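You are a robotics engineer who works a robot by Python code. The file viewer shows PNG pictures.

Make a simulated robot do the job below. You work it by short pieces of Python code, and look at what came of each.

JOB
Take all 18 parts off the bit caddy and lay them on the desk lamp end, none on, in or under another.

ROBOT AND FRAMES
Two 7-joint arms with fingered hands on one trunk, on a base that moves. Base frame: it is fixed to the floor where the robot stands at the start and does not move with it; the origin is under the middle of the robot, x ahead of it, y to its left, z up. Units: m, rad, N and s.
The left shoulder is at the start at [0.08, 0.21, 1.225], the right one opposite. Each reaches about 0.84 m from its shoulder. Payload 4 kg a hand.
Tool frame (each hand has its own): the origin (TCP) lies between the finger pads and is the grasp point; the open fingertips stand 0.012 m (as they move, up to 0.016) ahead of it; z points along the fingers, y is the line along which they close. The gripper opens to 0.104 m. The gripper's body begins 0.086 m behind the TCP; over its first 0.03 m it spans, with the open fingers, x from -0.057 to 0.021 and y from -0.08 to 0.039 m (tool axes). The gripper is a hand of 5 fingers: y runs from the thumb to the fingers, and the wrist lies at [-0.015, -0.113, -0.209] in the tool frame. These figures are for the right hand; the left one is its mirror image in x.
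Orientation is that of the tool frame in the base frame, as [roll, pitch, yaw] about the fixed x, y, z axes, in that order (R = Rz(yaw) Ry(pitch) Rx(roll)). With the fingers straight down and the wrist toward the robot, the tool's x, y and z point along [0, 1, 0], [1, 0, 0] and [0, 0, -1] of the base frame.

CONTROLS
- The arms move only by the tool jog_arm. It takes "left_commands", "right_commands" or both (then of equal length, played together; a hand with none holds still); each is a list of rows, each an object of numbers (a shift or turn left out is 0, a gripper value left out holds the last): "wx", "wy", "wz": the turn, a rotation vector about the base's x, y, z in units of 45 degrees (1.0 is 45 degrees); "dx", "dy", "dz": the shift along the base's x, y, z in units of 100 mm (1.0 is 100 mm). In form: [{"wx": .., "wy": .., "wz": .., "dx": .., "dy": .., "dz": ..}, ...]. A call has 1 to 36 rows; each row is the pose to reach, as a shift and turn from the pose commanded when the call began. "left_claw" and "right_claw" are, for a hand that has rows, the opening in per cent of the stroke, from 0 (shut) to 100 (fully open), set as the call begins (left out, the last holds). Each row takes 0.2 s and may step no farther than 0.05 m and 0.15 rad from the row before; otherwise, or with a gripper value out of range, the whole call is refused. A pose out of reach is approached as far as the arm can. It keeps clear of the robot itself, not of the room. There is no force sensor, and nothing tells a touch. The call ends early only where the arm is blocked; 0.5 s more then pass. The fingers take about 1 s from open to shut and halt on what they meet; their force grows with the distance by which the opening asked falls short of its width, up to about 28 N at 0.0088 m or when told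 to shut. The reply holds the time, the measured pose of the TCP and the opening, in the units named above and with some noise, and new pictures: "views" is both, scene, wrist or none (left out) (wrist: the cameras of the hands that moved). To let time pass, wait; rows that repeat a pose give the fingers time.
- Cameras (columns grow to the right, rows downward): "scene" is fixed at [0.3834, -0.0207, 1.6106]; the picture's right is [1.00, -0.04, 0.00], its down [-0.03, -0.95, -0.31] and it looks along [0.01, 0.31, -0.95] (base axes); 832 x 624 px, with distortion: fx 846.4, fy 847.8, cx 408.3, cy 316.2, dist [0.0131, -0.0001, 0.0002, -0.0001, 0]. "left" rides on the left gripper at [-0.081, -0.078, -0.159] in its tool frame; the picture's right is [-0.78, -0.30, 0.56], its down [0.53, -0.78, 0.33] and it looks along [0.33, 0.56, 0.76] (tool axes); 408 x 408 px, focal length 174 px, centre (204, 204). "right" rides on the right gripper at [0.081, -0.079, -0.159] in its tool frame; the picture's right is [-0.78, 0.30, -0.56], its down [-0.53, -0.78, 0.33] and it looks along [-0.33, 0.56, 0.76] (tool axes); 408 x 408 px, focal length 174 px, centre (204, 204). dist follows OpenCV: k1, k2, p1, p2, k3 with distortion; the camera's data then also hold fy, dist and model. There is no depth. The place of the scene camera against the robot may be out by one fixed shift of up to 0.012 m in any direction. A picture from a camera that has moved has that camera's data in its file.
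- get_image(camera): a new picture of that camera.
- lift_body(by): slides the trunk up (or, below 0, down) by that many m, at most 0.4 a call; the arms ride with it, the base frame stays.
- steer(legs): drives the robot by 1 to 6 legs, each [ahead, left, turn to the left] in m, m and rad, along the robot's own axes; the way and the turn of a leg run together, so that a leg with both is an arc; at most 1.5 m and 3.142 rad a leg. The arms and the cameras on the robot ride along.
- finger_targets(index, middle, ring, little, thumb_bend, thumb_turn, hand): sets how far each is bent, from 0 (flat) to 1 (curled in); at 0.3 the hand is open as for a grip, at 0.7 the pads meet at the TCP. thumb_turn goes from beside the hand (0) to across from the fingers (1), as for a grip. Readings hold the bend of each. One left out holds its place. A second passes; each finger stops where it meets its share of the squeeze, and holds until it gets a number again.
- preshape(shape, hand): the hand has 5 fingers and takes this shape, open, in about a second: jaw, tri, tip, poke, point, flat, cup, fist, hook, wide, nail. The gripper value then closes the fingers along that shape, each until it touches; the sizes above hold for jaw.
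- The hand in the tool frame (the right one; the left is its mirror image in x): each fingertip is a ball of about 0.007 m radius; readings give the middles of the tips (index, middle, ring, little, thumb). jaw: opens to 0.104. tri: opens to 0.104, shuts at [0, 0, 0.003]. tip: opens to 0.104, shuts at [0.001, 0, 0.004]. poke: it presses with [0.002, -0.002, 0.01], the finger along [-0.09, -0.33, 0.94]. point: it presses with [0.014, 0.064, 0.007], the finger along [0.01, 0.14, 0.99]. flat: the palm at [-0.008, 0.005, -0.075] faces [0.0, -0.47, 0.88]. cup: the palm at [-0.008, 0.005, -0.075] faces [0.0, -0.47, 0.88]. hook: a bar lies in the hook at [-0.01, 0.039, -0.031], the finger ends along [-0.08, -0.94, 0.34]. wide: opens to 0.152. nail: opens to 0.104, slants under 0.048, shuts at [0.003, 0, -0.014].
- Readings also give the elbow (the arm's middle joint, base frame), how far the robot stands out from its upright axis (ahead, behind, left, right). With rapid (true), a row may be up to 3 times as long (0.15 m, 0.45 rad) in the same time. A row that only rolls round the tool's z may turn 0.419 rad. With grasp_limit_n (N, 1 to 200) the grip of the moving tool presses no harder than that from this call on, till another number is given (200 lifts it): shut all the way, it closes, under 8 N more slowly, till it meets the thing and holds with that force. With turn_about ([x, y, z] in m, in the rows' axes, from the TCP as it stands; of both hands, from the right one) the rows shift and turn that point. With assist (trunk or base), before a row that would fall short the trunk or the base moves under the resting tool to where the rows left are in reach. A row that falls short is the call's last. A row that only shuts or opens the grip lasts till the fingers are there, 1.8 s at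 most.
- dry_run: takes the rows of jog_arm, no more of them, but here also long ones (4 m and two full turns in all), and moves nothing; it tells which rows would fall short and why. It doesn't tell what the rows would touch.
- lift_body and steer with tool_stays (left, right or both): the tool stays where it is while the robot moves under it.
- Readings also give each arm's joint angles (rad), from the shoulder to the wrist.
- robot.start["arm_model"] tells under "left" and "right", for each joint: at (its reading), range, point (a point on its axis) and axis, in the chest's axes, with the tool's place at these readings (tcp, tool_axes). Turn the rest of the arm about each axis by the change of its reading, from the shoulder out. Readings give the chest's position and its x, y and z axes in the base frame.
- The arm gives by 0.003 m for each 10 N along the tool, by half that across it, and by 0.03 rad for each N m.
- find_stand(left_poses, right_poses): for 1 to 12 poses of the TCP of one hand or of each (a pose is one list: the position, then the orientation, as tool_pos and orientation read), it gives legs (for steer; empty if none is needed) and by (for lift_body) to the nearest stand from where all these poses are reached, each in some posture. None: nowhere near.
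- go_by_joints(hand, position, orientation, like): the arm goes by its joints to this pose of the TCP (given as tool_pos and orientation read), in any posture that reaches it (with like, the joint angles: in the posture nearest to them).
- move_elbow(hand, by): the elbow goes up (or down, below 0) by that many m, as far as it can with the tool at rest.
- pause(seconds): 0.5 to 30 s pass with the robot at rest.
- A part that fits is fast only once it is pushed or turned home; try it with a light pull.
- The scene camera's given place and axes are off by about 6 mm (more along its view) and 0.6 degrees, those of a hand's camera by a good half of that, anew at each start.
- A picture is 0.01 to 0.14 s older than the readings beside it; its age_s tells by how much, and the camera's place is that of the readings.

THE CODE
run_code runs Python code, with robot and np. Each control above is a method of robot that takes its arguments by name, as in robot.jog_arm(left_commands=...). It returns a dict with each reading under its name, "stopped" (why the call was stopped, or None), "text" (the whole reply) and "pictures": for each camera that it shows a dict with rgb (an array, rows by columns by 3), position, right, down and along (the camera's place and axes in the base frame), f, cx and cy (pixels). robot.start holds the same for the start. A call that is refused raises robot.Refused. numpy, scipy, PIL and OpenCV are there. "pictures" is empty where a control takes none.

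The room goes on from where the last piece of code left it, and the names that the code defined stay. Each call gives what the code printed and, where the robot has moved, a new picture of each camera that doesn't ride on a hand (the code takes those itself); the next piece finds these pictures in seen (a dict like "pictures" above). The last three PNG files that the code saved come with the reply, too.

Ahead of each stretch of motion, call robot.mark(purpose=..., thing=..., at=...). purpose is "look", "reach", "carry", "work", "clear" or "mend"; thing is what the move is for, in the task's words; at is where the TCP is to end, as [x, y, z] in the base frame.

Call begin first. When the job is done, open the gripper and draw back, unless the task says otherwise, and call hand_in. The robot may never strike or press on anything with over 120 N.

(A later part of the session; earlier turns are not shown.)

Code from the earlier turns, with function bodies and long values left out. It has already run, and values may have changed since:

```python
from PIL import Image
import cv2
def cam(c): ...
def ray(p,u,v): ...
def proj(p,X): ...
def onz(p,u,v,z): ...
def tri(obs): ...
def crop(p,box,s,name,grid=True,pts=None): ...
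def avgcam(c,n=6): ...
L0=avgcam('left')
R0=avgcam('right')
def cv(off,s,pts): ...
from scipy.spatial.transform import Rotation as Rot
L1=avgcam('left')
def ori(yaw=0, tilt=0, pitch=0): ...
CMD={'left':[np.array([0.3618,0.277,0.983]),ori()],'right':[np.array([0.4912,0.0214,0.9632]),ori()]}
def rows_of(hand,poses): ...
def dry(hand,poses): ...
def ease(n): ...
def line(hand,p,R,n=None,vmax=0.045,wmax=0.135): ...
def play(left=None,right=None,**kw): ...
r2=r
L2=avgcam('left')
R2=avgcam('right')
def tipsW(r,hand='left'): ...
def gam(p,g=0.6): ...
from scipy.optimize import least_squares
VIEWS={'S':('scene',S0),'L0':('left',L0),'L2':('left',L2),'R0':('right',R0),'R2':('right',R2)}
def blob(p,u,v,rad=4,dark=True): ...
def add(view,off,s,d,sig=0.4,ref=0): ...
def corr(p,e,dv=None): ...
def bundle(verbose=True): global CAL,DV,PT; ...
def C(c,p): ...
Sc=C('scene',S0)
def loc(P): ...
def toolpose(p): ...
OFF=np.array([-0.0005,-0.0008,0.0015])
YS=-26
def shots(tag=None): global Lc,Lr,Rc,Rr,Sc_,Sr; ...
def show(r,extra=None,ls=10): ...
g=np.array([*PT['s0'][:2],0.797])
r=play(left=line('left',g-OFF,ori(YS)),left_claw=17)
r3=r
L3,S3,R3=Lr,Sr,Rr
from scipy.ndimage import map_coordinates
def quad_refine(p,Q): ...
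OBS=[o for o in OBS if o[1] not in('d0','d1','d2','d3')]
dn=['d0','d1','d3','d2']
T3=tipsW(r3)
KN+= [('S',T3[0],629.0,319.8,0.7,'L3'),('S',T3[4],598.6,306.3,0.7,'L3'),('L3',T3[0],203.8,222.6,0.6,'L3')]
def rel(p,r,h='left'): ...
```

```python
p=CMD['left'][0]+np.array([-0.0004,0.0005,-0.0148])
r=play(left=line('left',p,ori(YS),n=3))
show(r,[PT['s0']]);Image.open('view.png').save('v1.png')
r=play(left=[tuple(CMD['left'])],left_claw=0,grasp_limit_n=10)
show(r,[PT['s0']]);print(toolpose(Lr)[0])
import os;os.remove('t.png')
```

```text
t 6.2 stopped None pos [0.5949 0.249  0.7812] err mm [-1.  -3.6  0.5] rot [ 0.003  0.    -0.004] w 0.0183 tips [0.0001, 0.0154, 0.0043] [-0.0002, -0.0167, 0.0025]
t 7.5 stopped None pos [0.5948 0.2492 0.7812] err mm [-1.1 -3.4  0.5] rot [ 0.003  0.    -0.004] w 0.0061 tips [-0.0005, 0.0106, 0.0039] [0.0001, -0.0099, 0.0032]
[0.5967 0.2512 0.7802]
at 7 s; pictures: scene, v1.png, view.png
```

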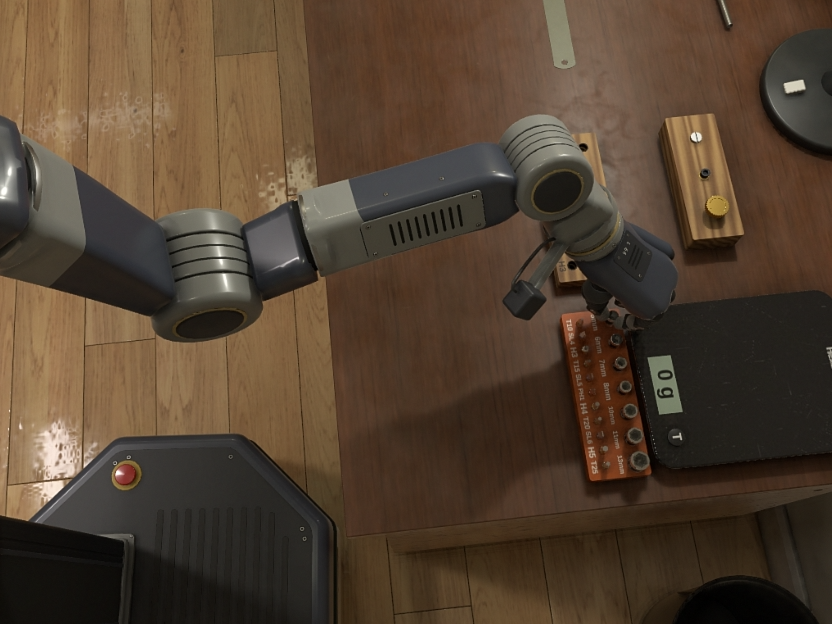

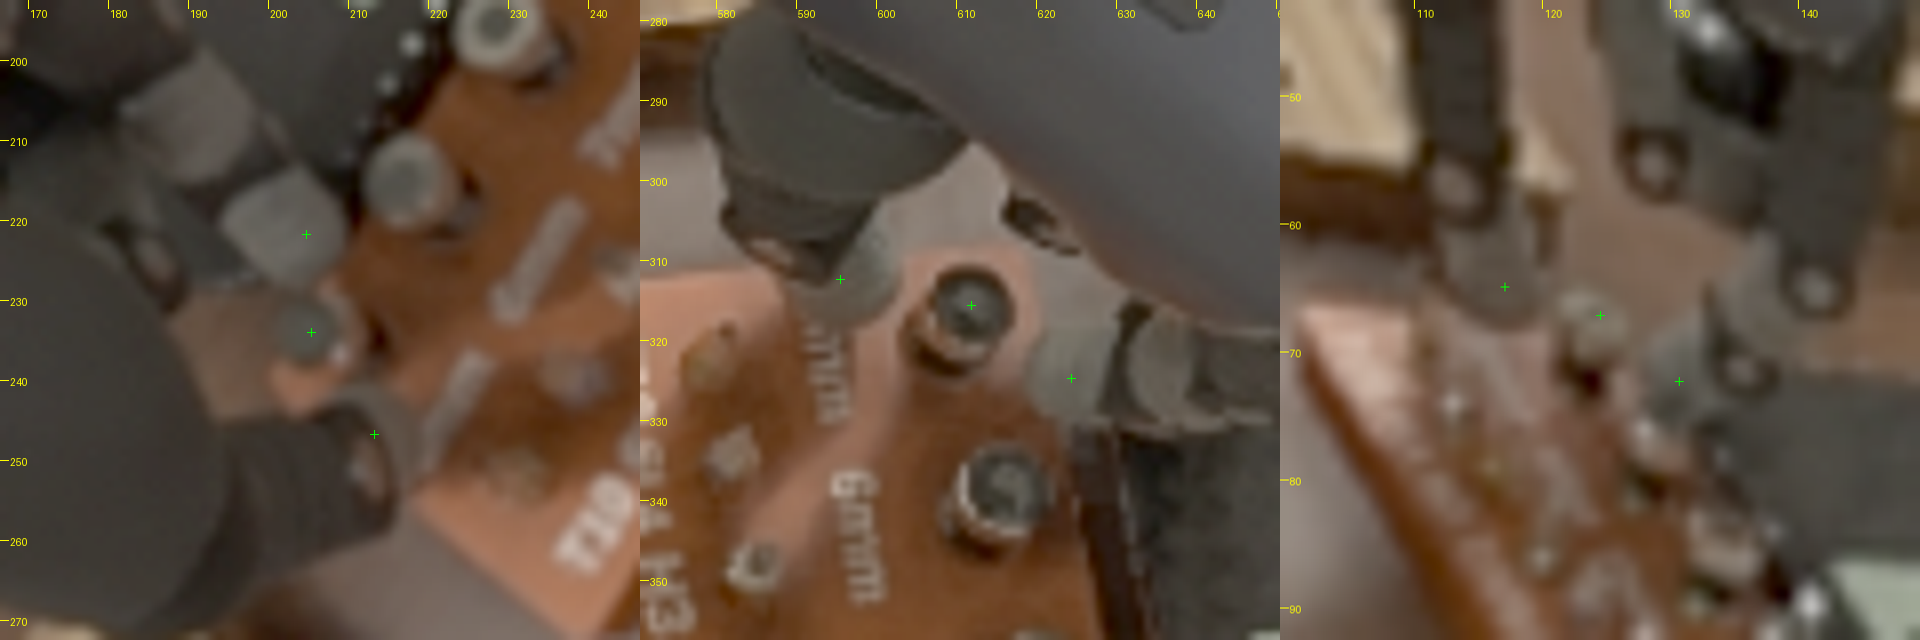

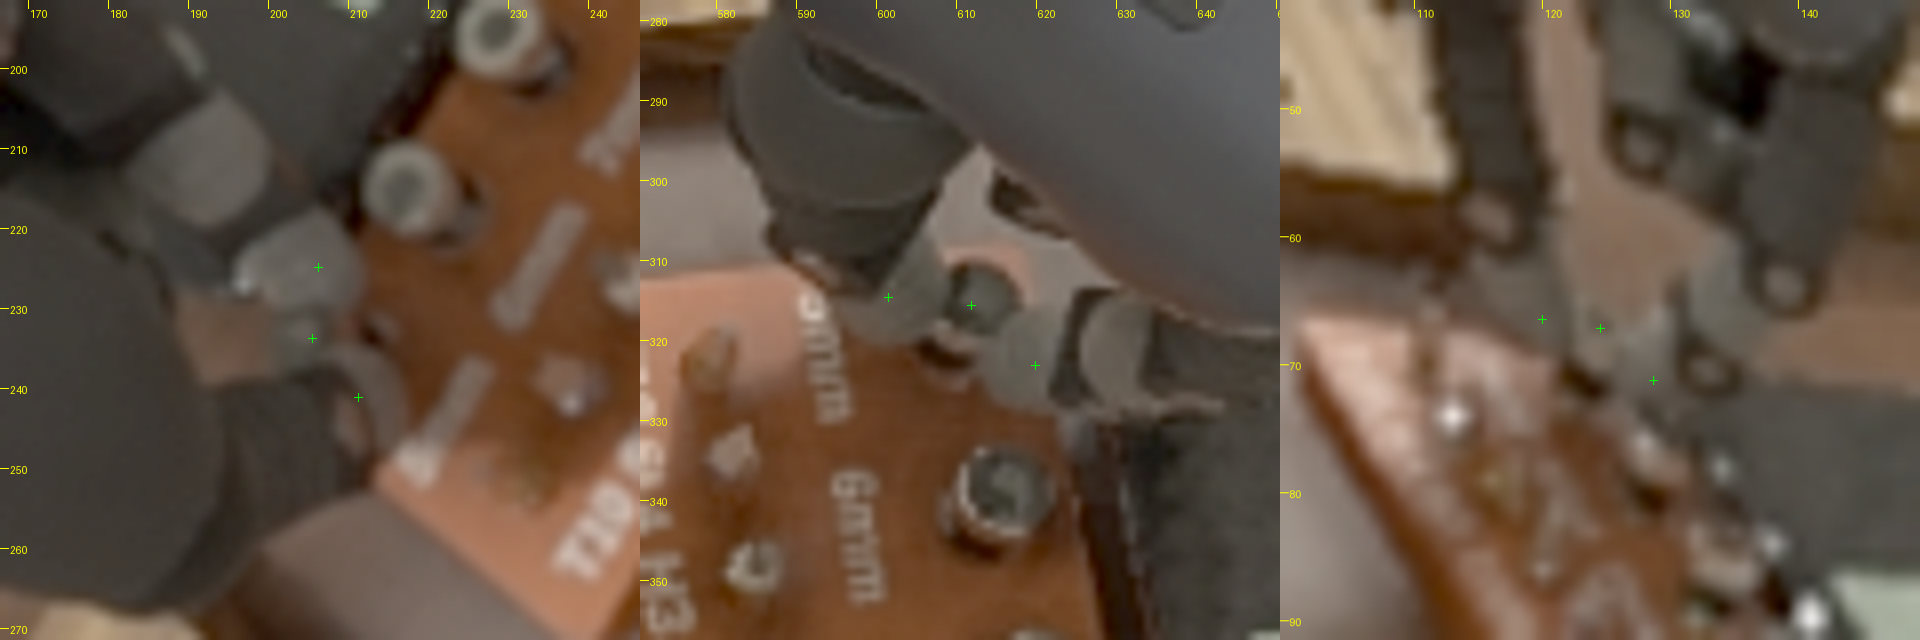

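```python
def pnp(p,verbose=True,sock=()):
    q=C('left',p);d=np.zeros(6)
    for it in range(2):
        q2=corr(p,CAL['left'],d);ob=[]
        for n in [n for n in PT if n[0]=='h']:
            u,v=proj(q2,PT[n])
            if 8<v<400 and 8<u<400 and not HANDMASK[int(v),int(u)]:
                u2,v2=blob(p,u,v,5)
                if np.hypot(u2-u,v2-v)<3.5: ob.append((PT[n],u2,v2,0.3))
        Q=proj(q2,[PT[n] for n in dn])
        if all(5<u<403 and 5<v<403 and not HANDMASK[int(v),int(u)] for u,v in Q):
            Q2=quad_refine(p,quad_refine(p,Q));ob+=[(PT[n],*a,0.25) for n,a in zip(dn,Q2)]
        c0=toolpose(p)[0]
        def res(d):
            e=(proj(corr(p,CAL['left'],d),[o[0] for o in ob])-np.array([o[1:3] for o in ob]))/np.array([o[3] for o in ob])[:,None]
            return np.concatenate([e.ravel(),d[:3]/0.002,d[3:]/0.003])
        s=least_squares(res,d,x_scale=1e-3,loss='soft_l1',f_scale=2);d=s.x
    q2=corr(p,CAL['left'],d);c=q['position']
    tp=c+d[:3]+Rot.from_rotvec(d[3:]).apply(toolpose(p)[0]-c)
    if verbose:print('pnp n',len(ob),'rms',np.sqrt(np.mean(s.fun**2)).round(2),'d',d,'tcp',tp)
    return tp,q2
m=np.zeros((408,408),np.uint8)
cv2.fillPoly(m,[np.array([(0,228),(40,228),(135,160),(165,162),(200,192),(216,222),(224,250),(215,270),(190,281),(148,268),(108,320),(55,407),(0,407)])],1)
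HANDMASK=m>0
for p_,r_ in [(L2,r2),(L3,r3),(Lr,r)]:
    tp,q=pnp(p_);print('   reading',r_['left_tool_pos'],'cam',toolpose(p_)[0])
print(r['text'])
crop(gam(Sc_),(585,295,640,345),18,'s.png',pts=proj(Sc_,np.vstack([tipsW(r)[[0,4]],PT['s0']])))
crop(gam(q),(180,205,235,260),18,'l.png',pts=proj(q,[PT['s0'],PT['s1']]))
```

```text
pnp n 12 rms 0.38 d [ 0.001   0.0003 -0.0008  0.0004  0.0003 -0.0002] tcp [0.5957 0.2476 0.8405]
   reading [0.5944, 0.2471, 0.8416] cam [0.5947 0.2473 0.8413]
pnp n 13 rms 0.29 d [-0.0006 -0.0008  0.0007  0.0002  0.0005 -0.    ] tcp [0.5968 0.2506 0.7946]
   reading [0.5954, 0.2513, 0.7944] cam [0.5974 0.2514 0.794 ]
pnp n 14 rms 0.35 d [-0.0006 -0.0007  0.0005  0.0012  0.0003  0.0003] tcp [0.5961 0.2507 0.7807]
   reading [0.5948, 0.2492, 0.7812] cam [0.5967 0.2512 0.7802]
clock: 7.5
left_tool_pos: [0.5948, 0.2492, 0.7812]
left_orientation: [-3.14, -0.003, 1.113]
left_width: 0.0061
left_shape: tip
left_bend: [0.66, 0.96, 0.98, 0.99, 0.68, 1.0]
left_fingertips: [[-0.0005, 0.0106, 0.0039], [0.0086, -0.0023, -0.0523], [0.0244, -0.0073, -0.0603], [0.036, -0.0072, -0.0657], [0.0001, -0.0099, 0.0032]]
left_joint angles: [0.23, 0.52, 0.019, 1.107, 0.431, -1.141, -0.791]
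left_elbow: [0.2049, 0.2404, 0.9542]
right_tool_pos: [0.4487, -0.1906, 0.9483]
right_orientation: [-3.141, -0.002, 2.181]
right_width: 0.1038
right_shape: jaw
right_bend: [0.3, 0.3, 0.3, 0.3, 0.3, 0.97]
right_fingertips: [[0.0053, 0.0578, 0.0034], [-0.011, 0.0592, 0.0042], [-0.0284, 0.0588, 0.0], [-0.0427, 0.0576, -0.0193], [0.0001, -0.0593, 0.0021]]
right_joint angles: [0.159, 0.351, 0.049, 1.986, 0.456, -1.833, -0.585]
right_elbow: [0.1637, -0.2221, 0.937]
left joints allow a turn about the tool's z of: [1.047, -2.443]
trunk travel left (down, up): [-0.6, 0.24]
robot x, y, heading: [0.0032, -0.0008, -0.001]
stands out: [0.646, 0.27, 0.367, 0.315]
chest position: [0.0044, -0.0005, 1.226]
chest axes: [[1.0, 0.0, -0.0025], [0.0, 1.0, -0.0001], [0.0025, 0.0001, 1.0]]
at 7 s; pictures: s.png, l.png
```

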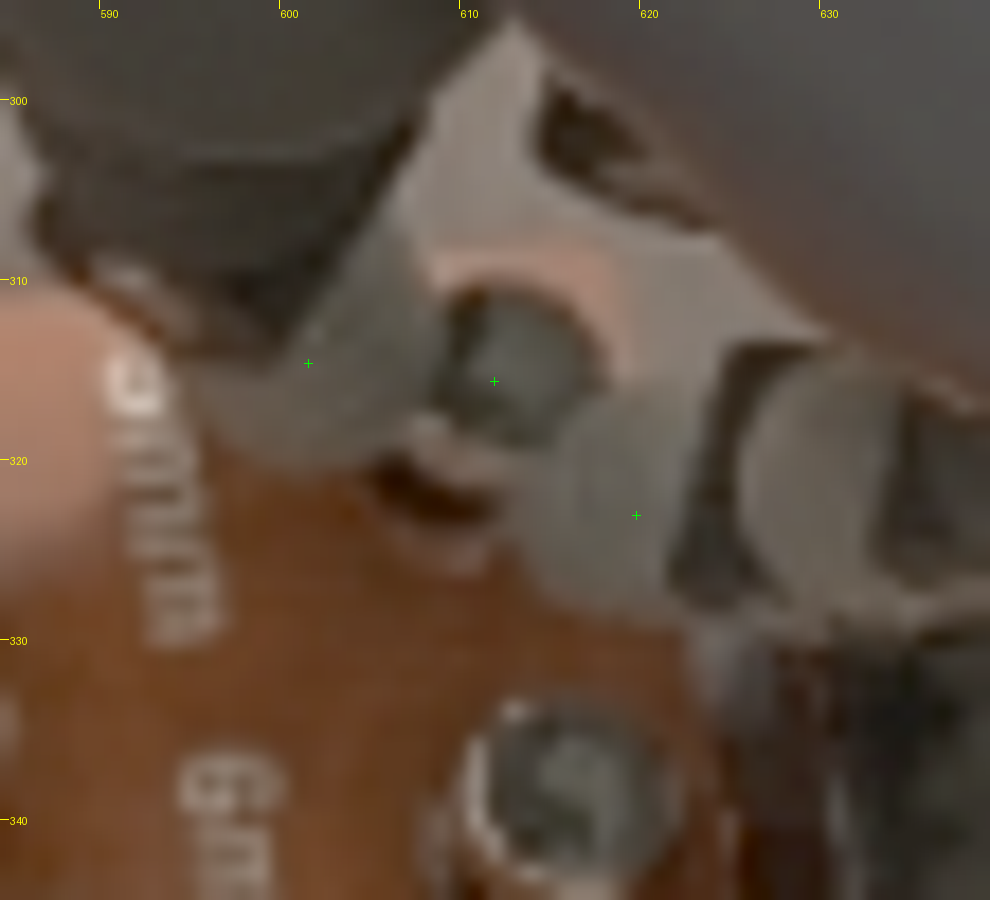

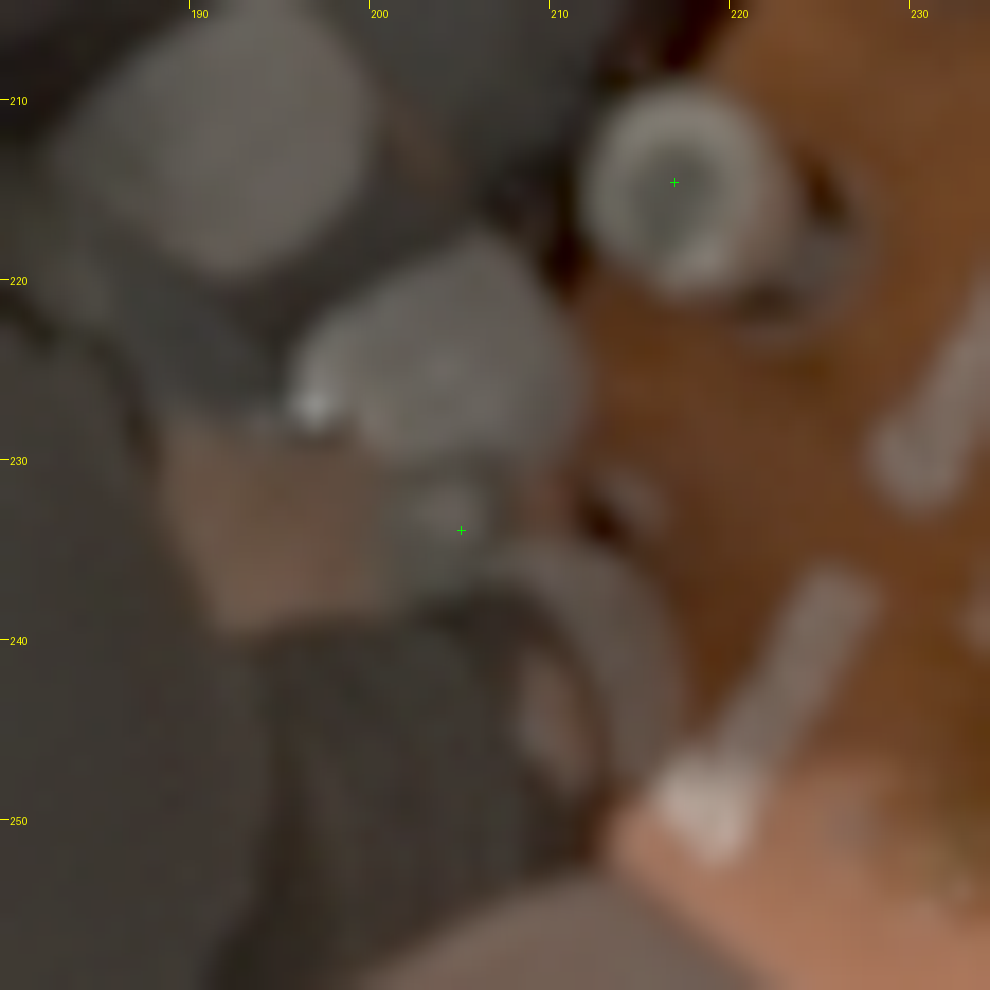

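```python
robot.mark(purpose='carry',thing='5mm socket',at=[0.495,0.48,0.779])
p0=CMD['left'][0].copy();Rr0=CMD['left'][1]
r=play(left=[(p0+[0,0,z],Rr0) for z in (0.004,0.010,0.018,0.026)])
show(r,[PT['s0'],PT['s1'],PT['c0']]);os.remove('t.png');tp,q=pnp(Lr)
```

```text
t 8.8 stopped None pos [0.5956 0.2506 0.8063] err mm [-0.3 -2.  -0.4] rot [ 0.003  0.    -0.004] w 0.0061 tips [-0.0005, 0.0106, 0.0039] [0.0001, -0.0099, 0.0032]
pnp n 13 rms 0.44 d [ 0.0008 -0.0017  0.0002 -0.0004 -0.0001  0.0007] tcp [0.5961 0.2506 0.8066]
at 9 s; pictures: scene, view.png
```

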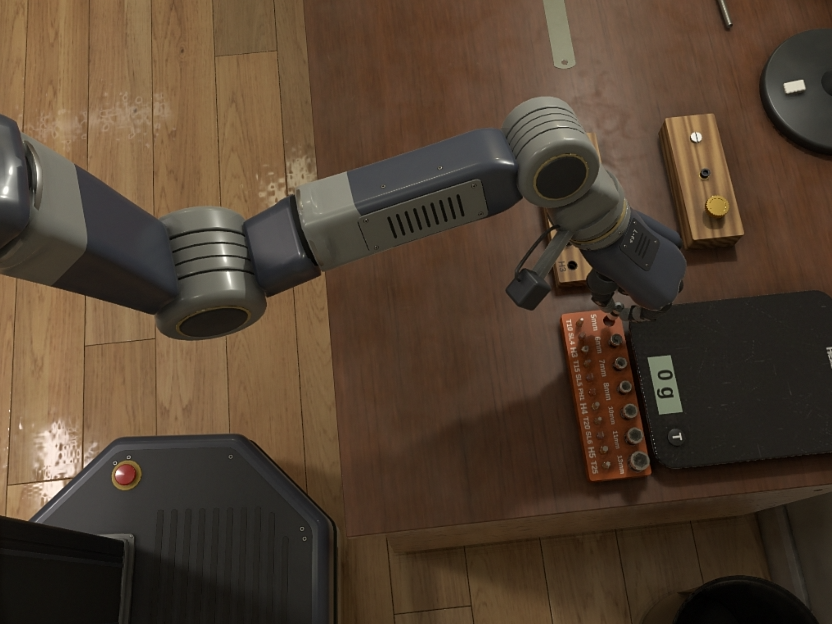

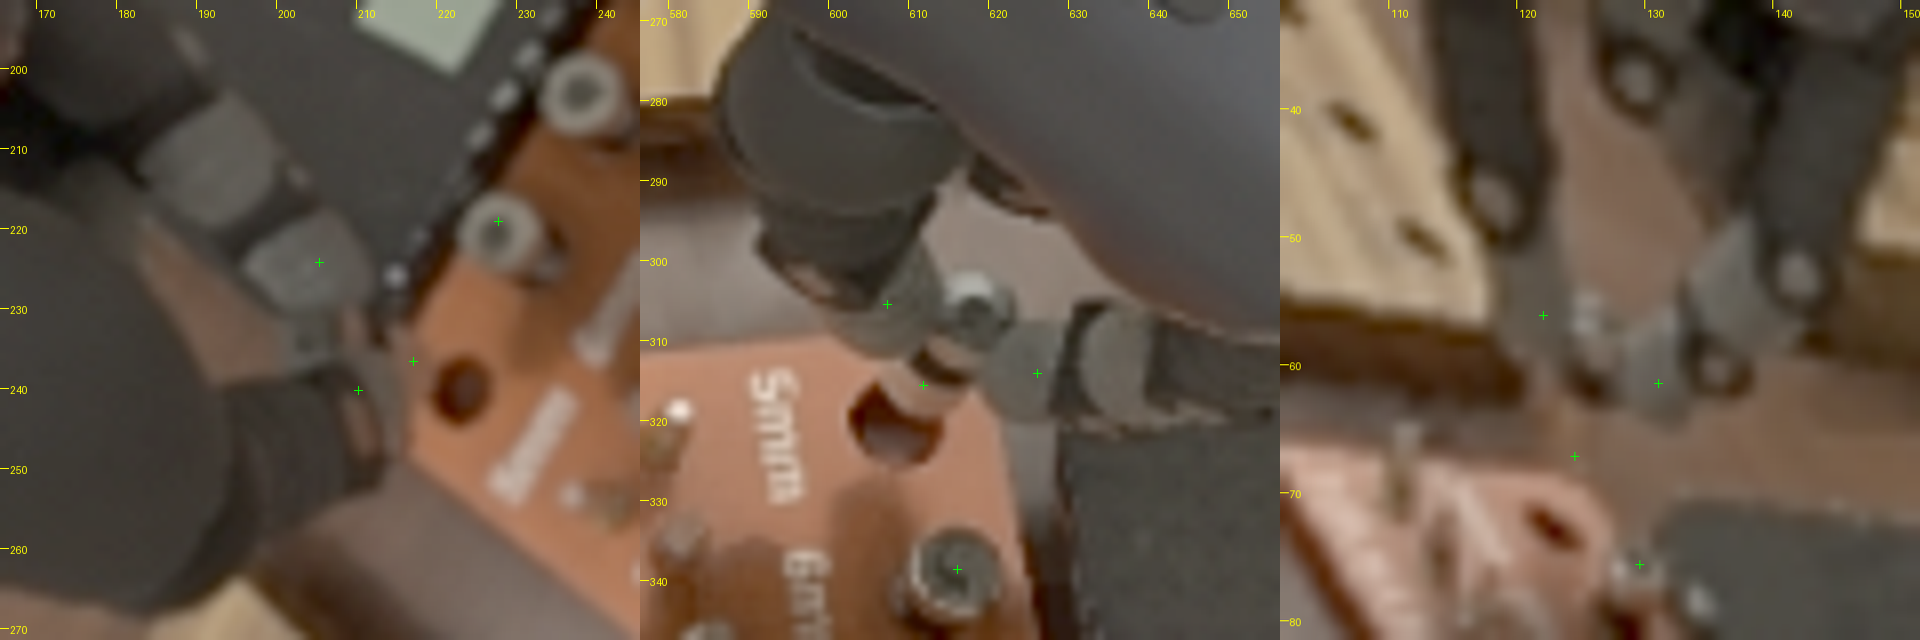

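```python
Rr=avgcam('right',12);Rc=C('right',Rr);Sr=avgcam('scene',8);Sc_=C('scene',Sr)
# wooden block corners (top) and marks going down
B0=onz(Sc,520+238/6-.5,100+1095/6-.5,0.7679);B1=onz(Sc,520+622/6-.5,100+1052/6-.5,0.7679)
zs=[0.7679,0.758,0.754,0.75]
mk=[[*B[:2],z] for B in (B0,B1) for z in zs]+[[*PT['c2'][:2],z] for z in (0.7649,0.754,0.75)]+[[*PT['c0'][:2],z] for z in (0.7649,0.754,0.75)]
sk=[[0.5961,0.2516,z] for z in (0.8061,0.7861,0.7811,0.7761)]
crop(gam(Rc),(88,45,148,85),20,'r.png',pts=proj(Rc,mk+sk))
tp,q3=pnp(L3)
crop(gam(q3),(190,255,270,320),16,'l.png',pts=proj(q3,mk))
crop(gam(Sc_),(595,292,635,332),24,'s.png',pts=proj(Sc_,sk))
```

```text
pnp n 13 rms 0.29 d [-0.0006 -0.0008  0.0007  0.0002  0.0005 -0.    ] tcp [0.5968 0.2506 0.7946]
at 9 s; pictures: r.png, l.png, s.png
```

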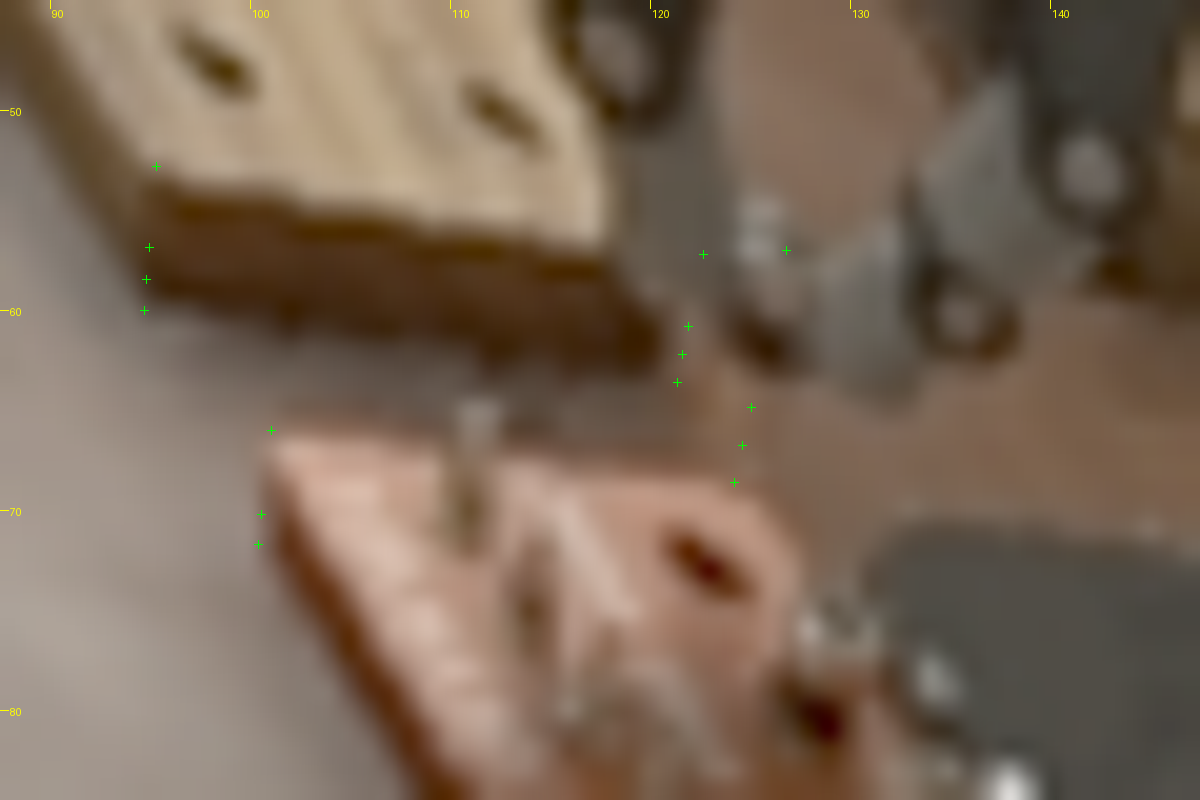

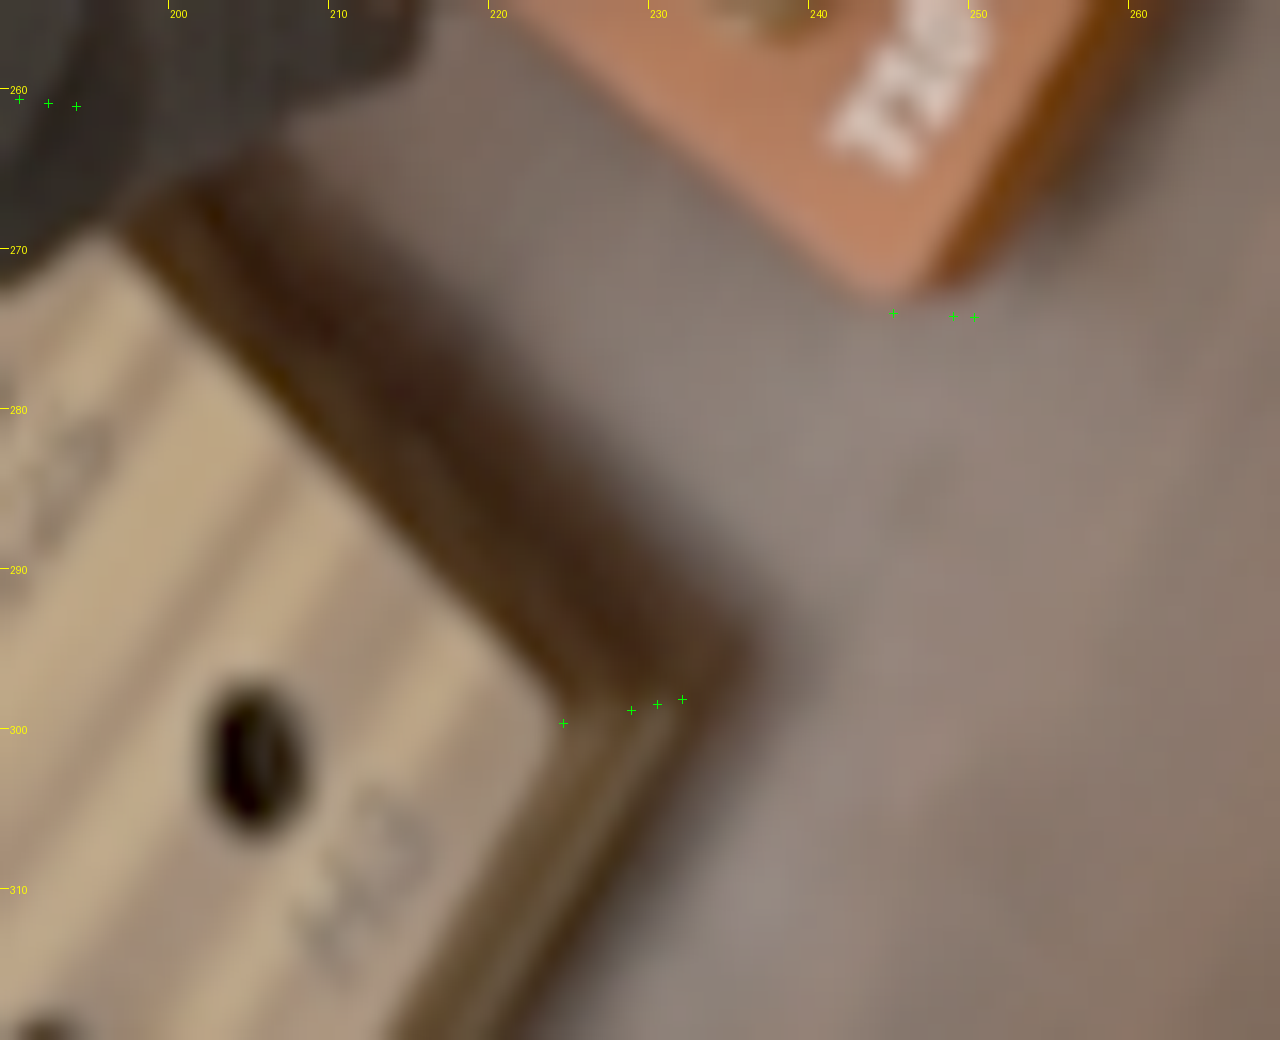

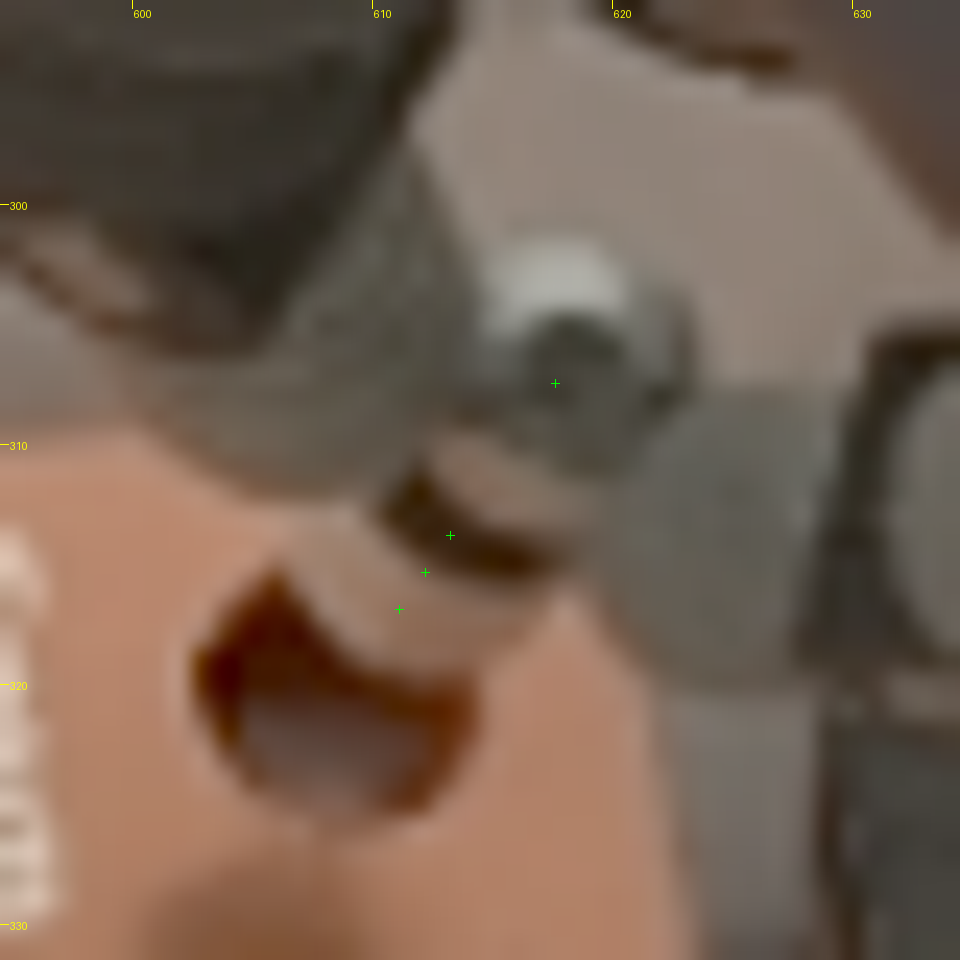

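```python
def arc(p1,R1,up,down,top,acc=0.22,vmax=0.215,wmax=0.68,v0=0.012,v1=0.006,hand='left'):
    p0,R0_=CMD[hand];p1=np.array(p1,float);Z=np.array([0,0,1.])
    a=p0+up*Z;b=p1+down*Z
    t=np.linspace(0,1,300)[:,None]
    h=(top-(a[2]+b[2])/8)/0.75
    c1=np.array([a[0],a[1],max(h,a[2])]);c2=np.array([b[0],b[1],max(h,b[2])])
    B=(1-t)**3*a+3*(1-t)**2*t*c1+3*(1-t)*t*t*c2+t**3*b
    sB=np.r_[0,np.cumsum(np.linalg.norm(np.diff(B,axis=0),axis=1))];f=sB/sB[-1];f=0.6*f+0.4*(3*f*f-2*f**3)
    P=np.vstack([np.linspace(p0,a,40)[:-1],B,np.linspace(b,p1,40)[1:]]);F=np.r_[np.zeros(39),f,np.ones(39)]
    ds=np.linalg.norm(np.diff(P,axis=0),axis=1)+1e-9;s=np.r_[0,np.cumsum(ds)];sm=(s[1:]+s[:-1])/2
    w=(R1*R0_.inv()).as_rotvec();dth=np.diff(F)*np.linalg.norm(w)
    v=np.minimum(vmax,np.minimum(np.sqrt(v0**2+2*acc*sm),np.sqrt(v1**2+2*acc*0.6*(s[-1]-sm))))
    T=np.r_[0,np.cumsum(np.maximum(ds/v,dth/wmax))];n=int(np.ceil(T[-1]/0.2));ts=np.arange(1,n+1)/n*T[-1]
    return [(np.array([np.interp(x,T,P[:,k]) for k in range(3)]),Rot.from_rotvec(w*np.interp(x,T,F))*R0_) for x in ts]
OFF=np.array([0.0003,-0.0017,0.0])
SS=[(0.495,0.46),(0.498,0.425),(0.500,0.39),(0.503,0.355),(0.449,0.44),(0.452,0.403),(0.455,0.365)]
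ZG=0.7807;ZP=ZG-0.0028
path=arc([*SS[0],ZP],ori(YS),0.0,0.02,0.84)
print(np.array([p for p,R in path]))
r=play(left=path)
show(r);os.remove('t.png');tp,q=pnp(Lr)
```

```text
[[0.5953 0.2539 0.8129]
 [0.5908 0.2631 0.8229]
 [0.5817 0.2818 0.8314]
 [0.5686 0.3088 0.8373]
 [0.5518 0.3433 0.84  ]
 [0.5353 0.3771 0.8389]
 [0.5211 0.4064 0.8346]
 [0.5093 0.4307 0.8276]
 [0.5002 0.4492 0.8175]
 [0.4954 0.4593 0.8034]
 [0.495  0.46   0.7901]
 [0.495  0.46   0.7816]
 [0.495  0.46   0.7779]]
t 11.7 stopped None pos [0.4926 0.4581 0.7794] err mm [-2.4 -1.9  1.5] rot [ 0.002 -0.002 -0.004] w 0.0058 tips [-0.0005, 0.0106, 0.0039] [0.0001, -0.0099, 0.0032]
pnp n 11 rms 0.78 d [ 0.0007 -0.0008 -0.0001 -0.0008 -0.001  -0.0005] tcp [0.4942 0.4582 0.7784]
at 12 s; pictures: scene, view.png
```

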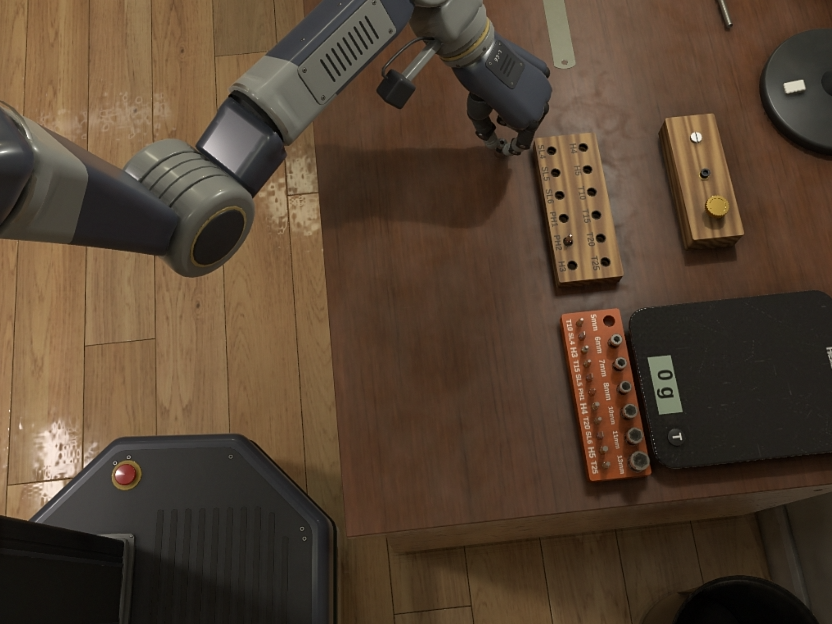

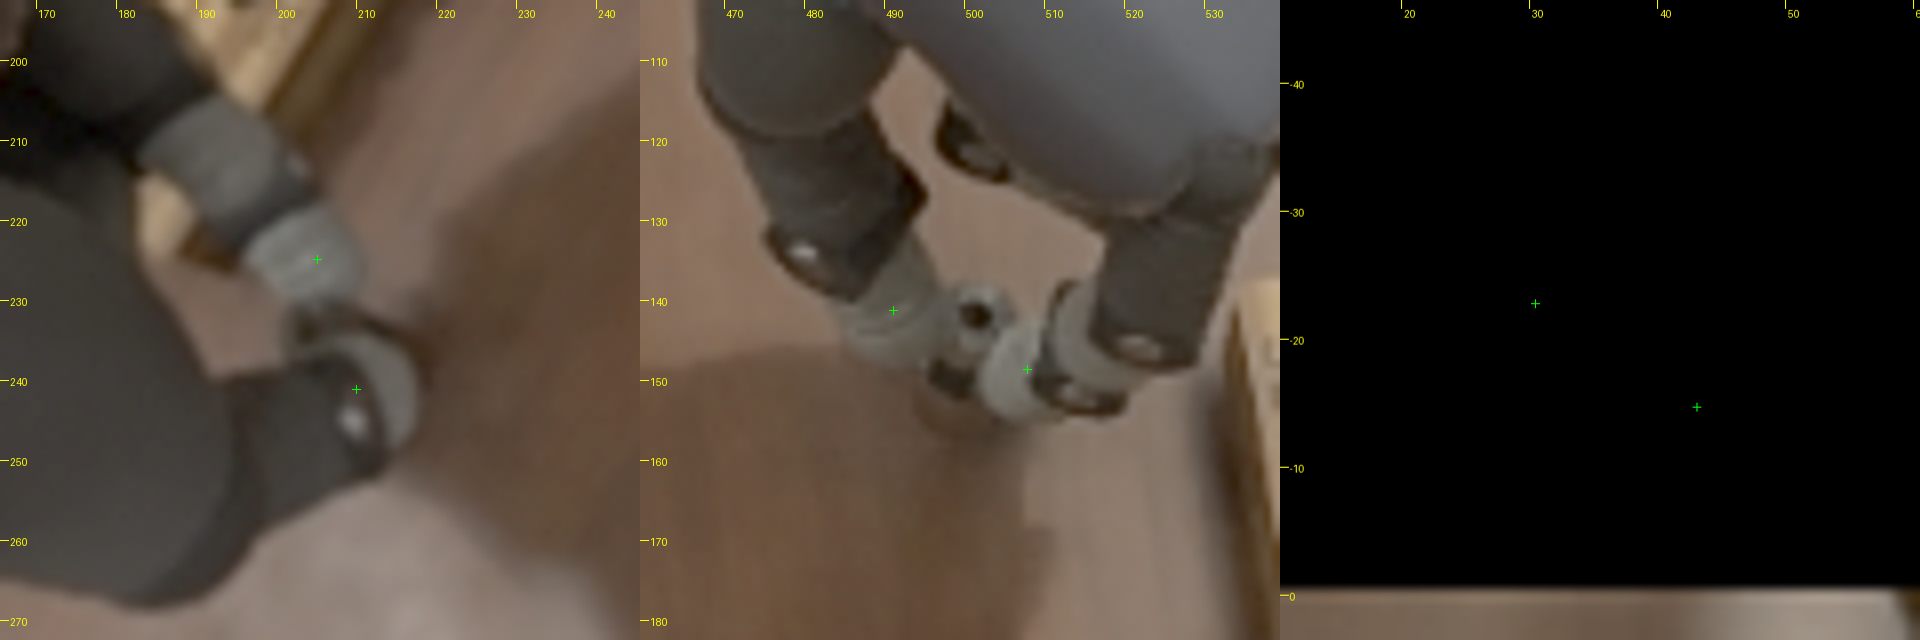

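```python
Sb=avgcam('scene',6)
robot.mark(purpose='clear',thing='5mm socket',at=CMD['left'][0].tolist())
r=play(left=[tuple(CMD['left'])],left_claw=18)
Sa=avgcam('scene',6)
print(blob(Sb,501.5,142,3),blob(Sa,501.5,142,3))
tp,q=pnp(avgcam('left',4))
crop(gam(Sb),(480,125,525,165),16,'b.png');crop(gam(Sa),(480,125,525,165),16,'a.png')
```

```text
t 13.2 stopped None pos [0.4926 0.458  0.7796] err mm [-2.4 -2.   1.7] rot [ 0.003  0.    -0.004] w 0.0196 tips [-0.0004, 0.0175, 0.0039] [0.0001, -0.0168, 0.0025]
(np.float64(501.6198043131564), np.float64(142.03382135314146)) (np.float64(500.01586571625677), np.float64(144.2926343220664))
pnp n 11 rms 0.9 d [ 0.0007 -0.0008 -0.0001 -0.001  -0.0008 -0.0002] tcp [0.4942 0.4582 0.7786]
at 13 s; pictures: scene, b.png, a.png
```

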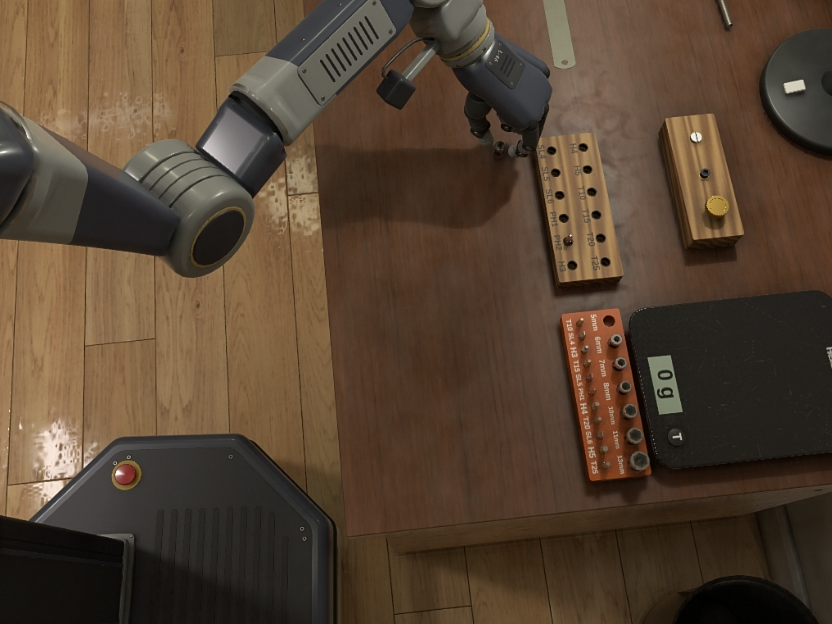

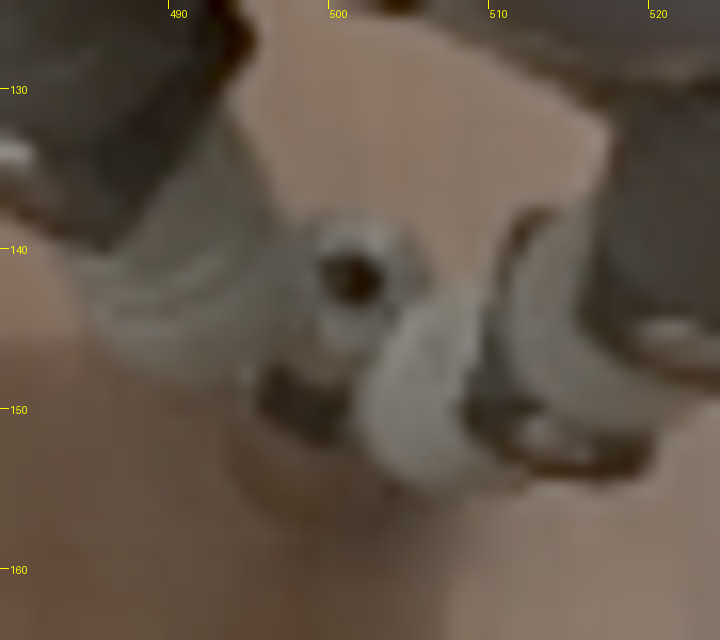

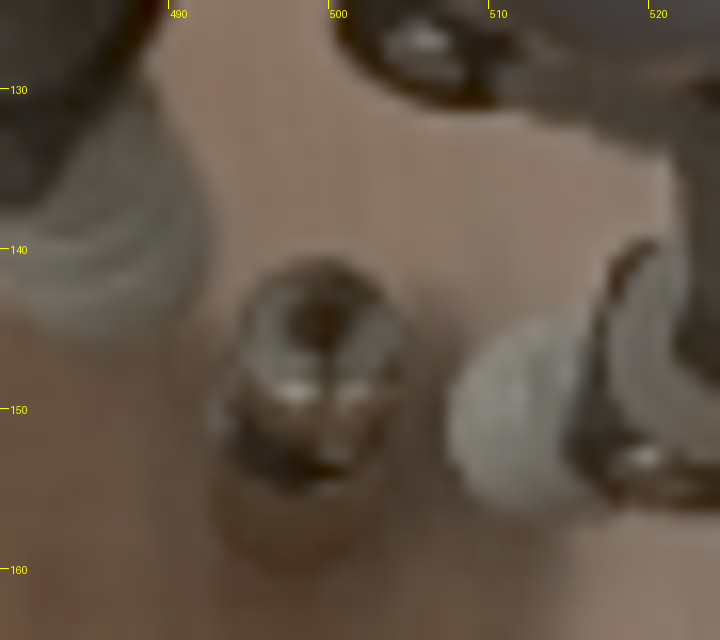

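```python
Lr=avgcam('left',8);tp,q=pnp(Lr);Sa_=C('scene',Sa)
ms=[onz(Sa_,499.5,145.3,z) for z in (0.782,0.778,0.774,0.77)]
print(ms,onz(C('scene',Sb),501.6,142.3,0.778))
crop(gam(q),(185,210,230,255),20,'l.png',pts=proj(q,ms))
crop(gam(q),(130,60,400,300),4,'l2.png',pts=proj(q,[PT[n] for n in PT if n[0] in 'hd']))
print(proj(q,ms))
```

```text
pnp n 11 rms 0.86 d [ 0.0007 -0.0008 -0.0001 -0.001  -0.0008 -0.0002] tcp [0.4942 0.4582 0.7786]
[array([0.492, 0.454, 0.782]), array([0.4925, 0.4562, 0.778 ]), array([0.493 , 0.4585, 0.774 ]), array([0.4935, 0.4608, 0.77  ])] [0.4951 0.4599 0.778 ]
[[207.0684 230.5217]
 [207.5876 232.72  ]
 [208.088  234.8389]
 [208.5707 236.8827]]
at 13 s; pictures: l.png, l2.png
```

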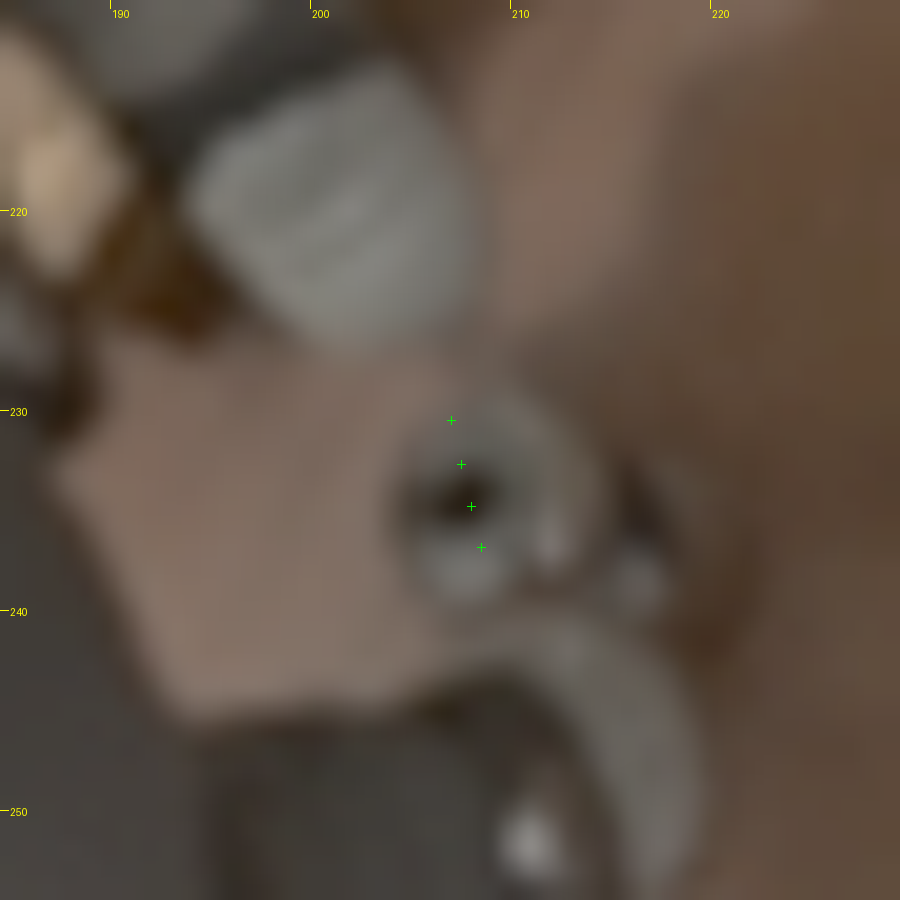

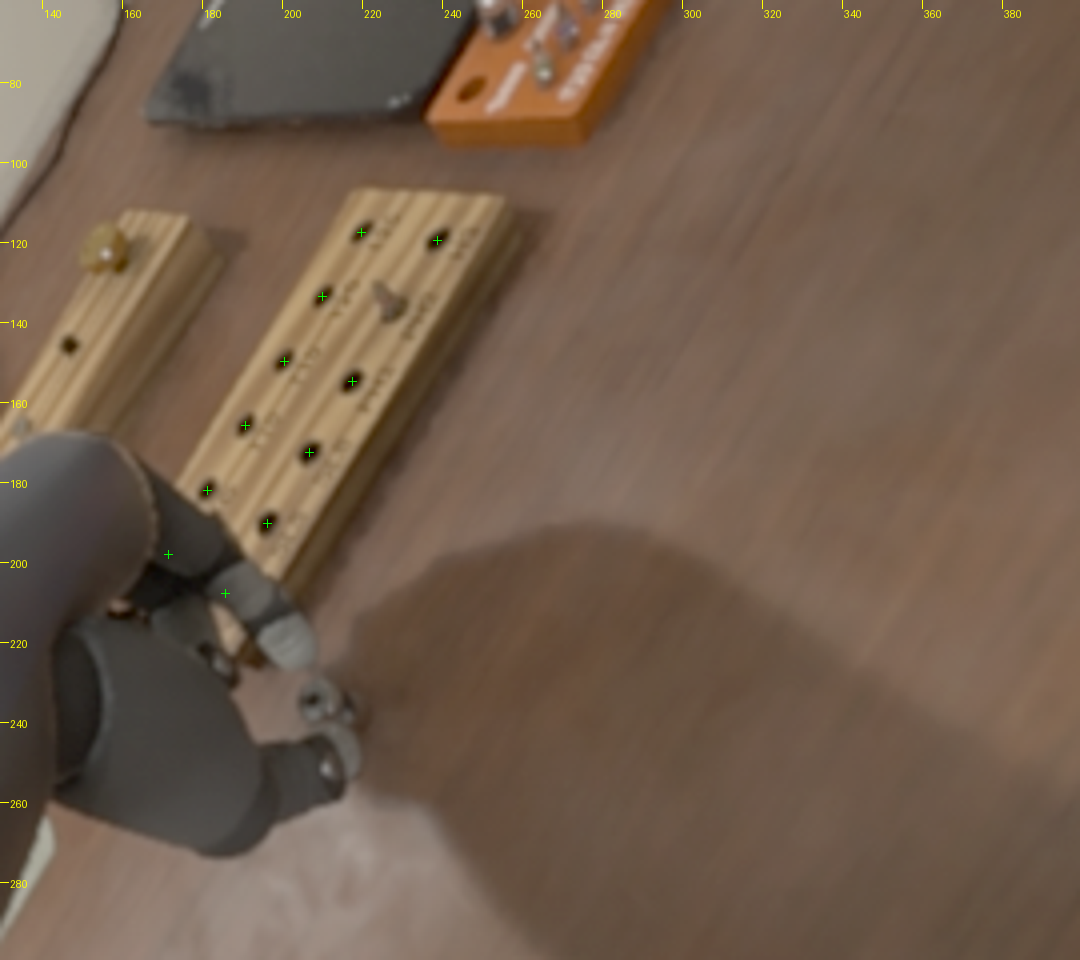

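```python
ZP=ZG-0.006
SN=['5mm','6mm','7mm','8mm','10mm','11mm','13mm'];SD=[11.5,11.5,11.5,11.5,14.6,15.6,18.6]
def pct(mm): return mm/104*100
def target(n,R,z=ZG):
    return np.array([*PT[n][:2],z])+R.apply([0.0003,0,0])
def view(q,r,tp,extra,name='view.png'):
    Sr=avgcam('scene',4);Rr=avgcam('right',4);R=CMD['left'][1]
    T=R.apply(np.array(r['left_fingertips'])[[0,4]])+tp;P=np.vstack([T,extra]) if len(extra) else T
    ims=[]
    for qq,hw in [(q,32),(C('scene',Sr),32),(C('right',Rr),20)]:
        u,v=proj(qq,tp).round().astype(int)
        crop(gam(qq),(u-hw,v-hw,u+hw,v+hw),320//hw,'/tmp/t.png',pts=proj(qq,P));ims.append(Image.open('/tmp/t.png').copy().resize((640,640)))
    W=Image.new('RGB',(1920,640))
    for i,im in enumerate(ims):W.paste(im,(640*i,0))
    W.save(name)
def check(r,tg,extra=(),name='view.png'):
    tp,q=pnp(avgcam('left',4));R=CMD['left'][1]
    e=tp-tg;print('  off target (tool x,y / base z) mm',np.round(R.inv().apply(e)[:2]*1000,1),round(e[2]*1000,1),' tcp-cmd',np.round((tp-CMD['left'][0])*1000,1))
    view(q,r,tp,extra,name);return tp,q
def reach_socket(i,claw=None,yaw=YS):
    R=ori(yaw);tg=target('s%d'%i,R)
    robot.mark(purpose='reach',thing=SN[i]+' socket on the bit caddy',at=tg.round(4).tolist())
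    kw={} if claw is None else dict(left_claw=claw)
    r=play(left=arc(tg-OFF,R,0.018,0.02,0.825),**kw)
    return r,tg
r,tg=reach_socket(1)
tp,q=check(r,tg,[PT['s1']])
```

```text
t 16.5 stopped None pos [0.5973 0.2272 0.7815] err mm [-0.3 -1.4  0.8] rot [ 0.002 -0.002 -0.004] w 0.0192 tips [-0.0005, 0.0163, 0.0045] [0.0001, -0.0168, 0.0025]
pnp n 9 rms 0.35 d [ 0.0002 -0.0024 -0.0005  0.     -0.0007  0.0008] tcp [0.5969 0.2276 0.7821]
  off target (tool x,y / base z) mm [ 0.3 -1.2] 1.4  tcp-cmd [-0.7 -0.9  1.4]
at 17 s; pictures: scene, t.png, view.png
```

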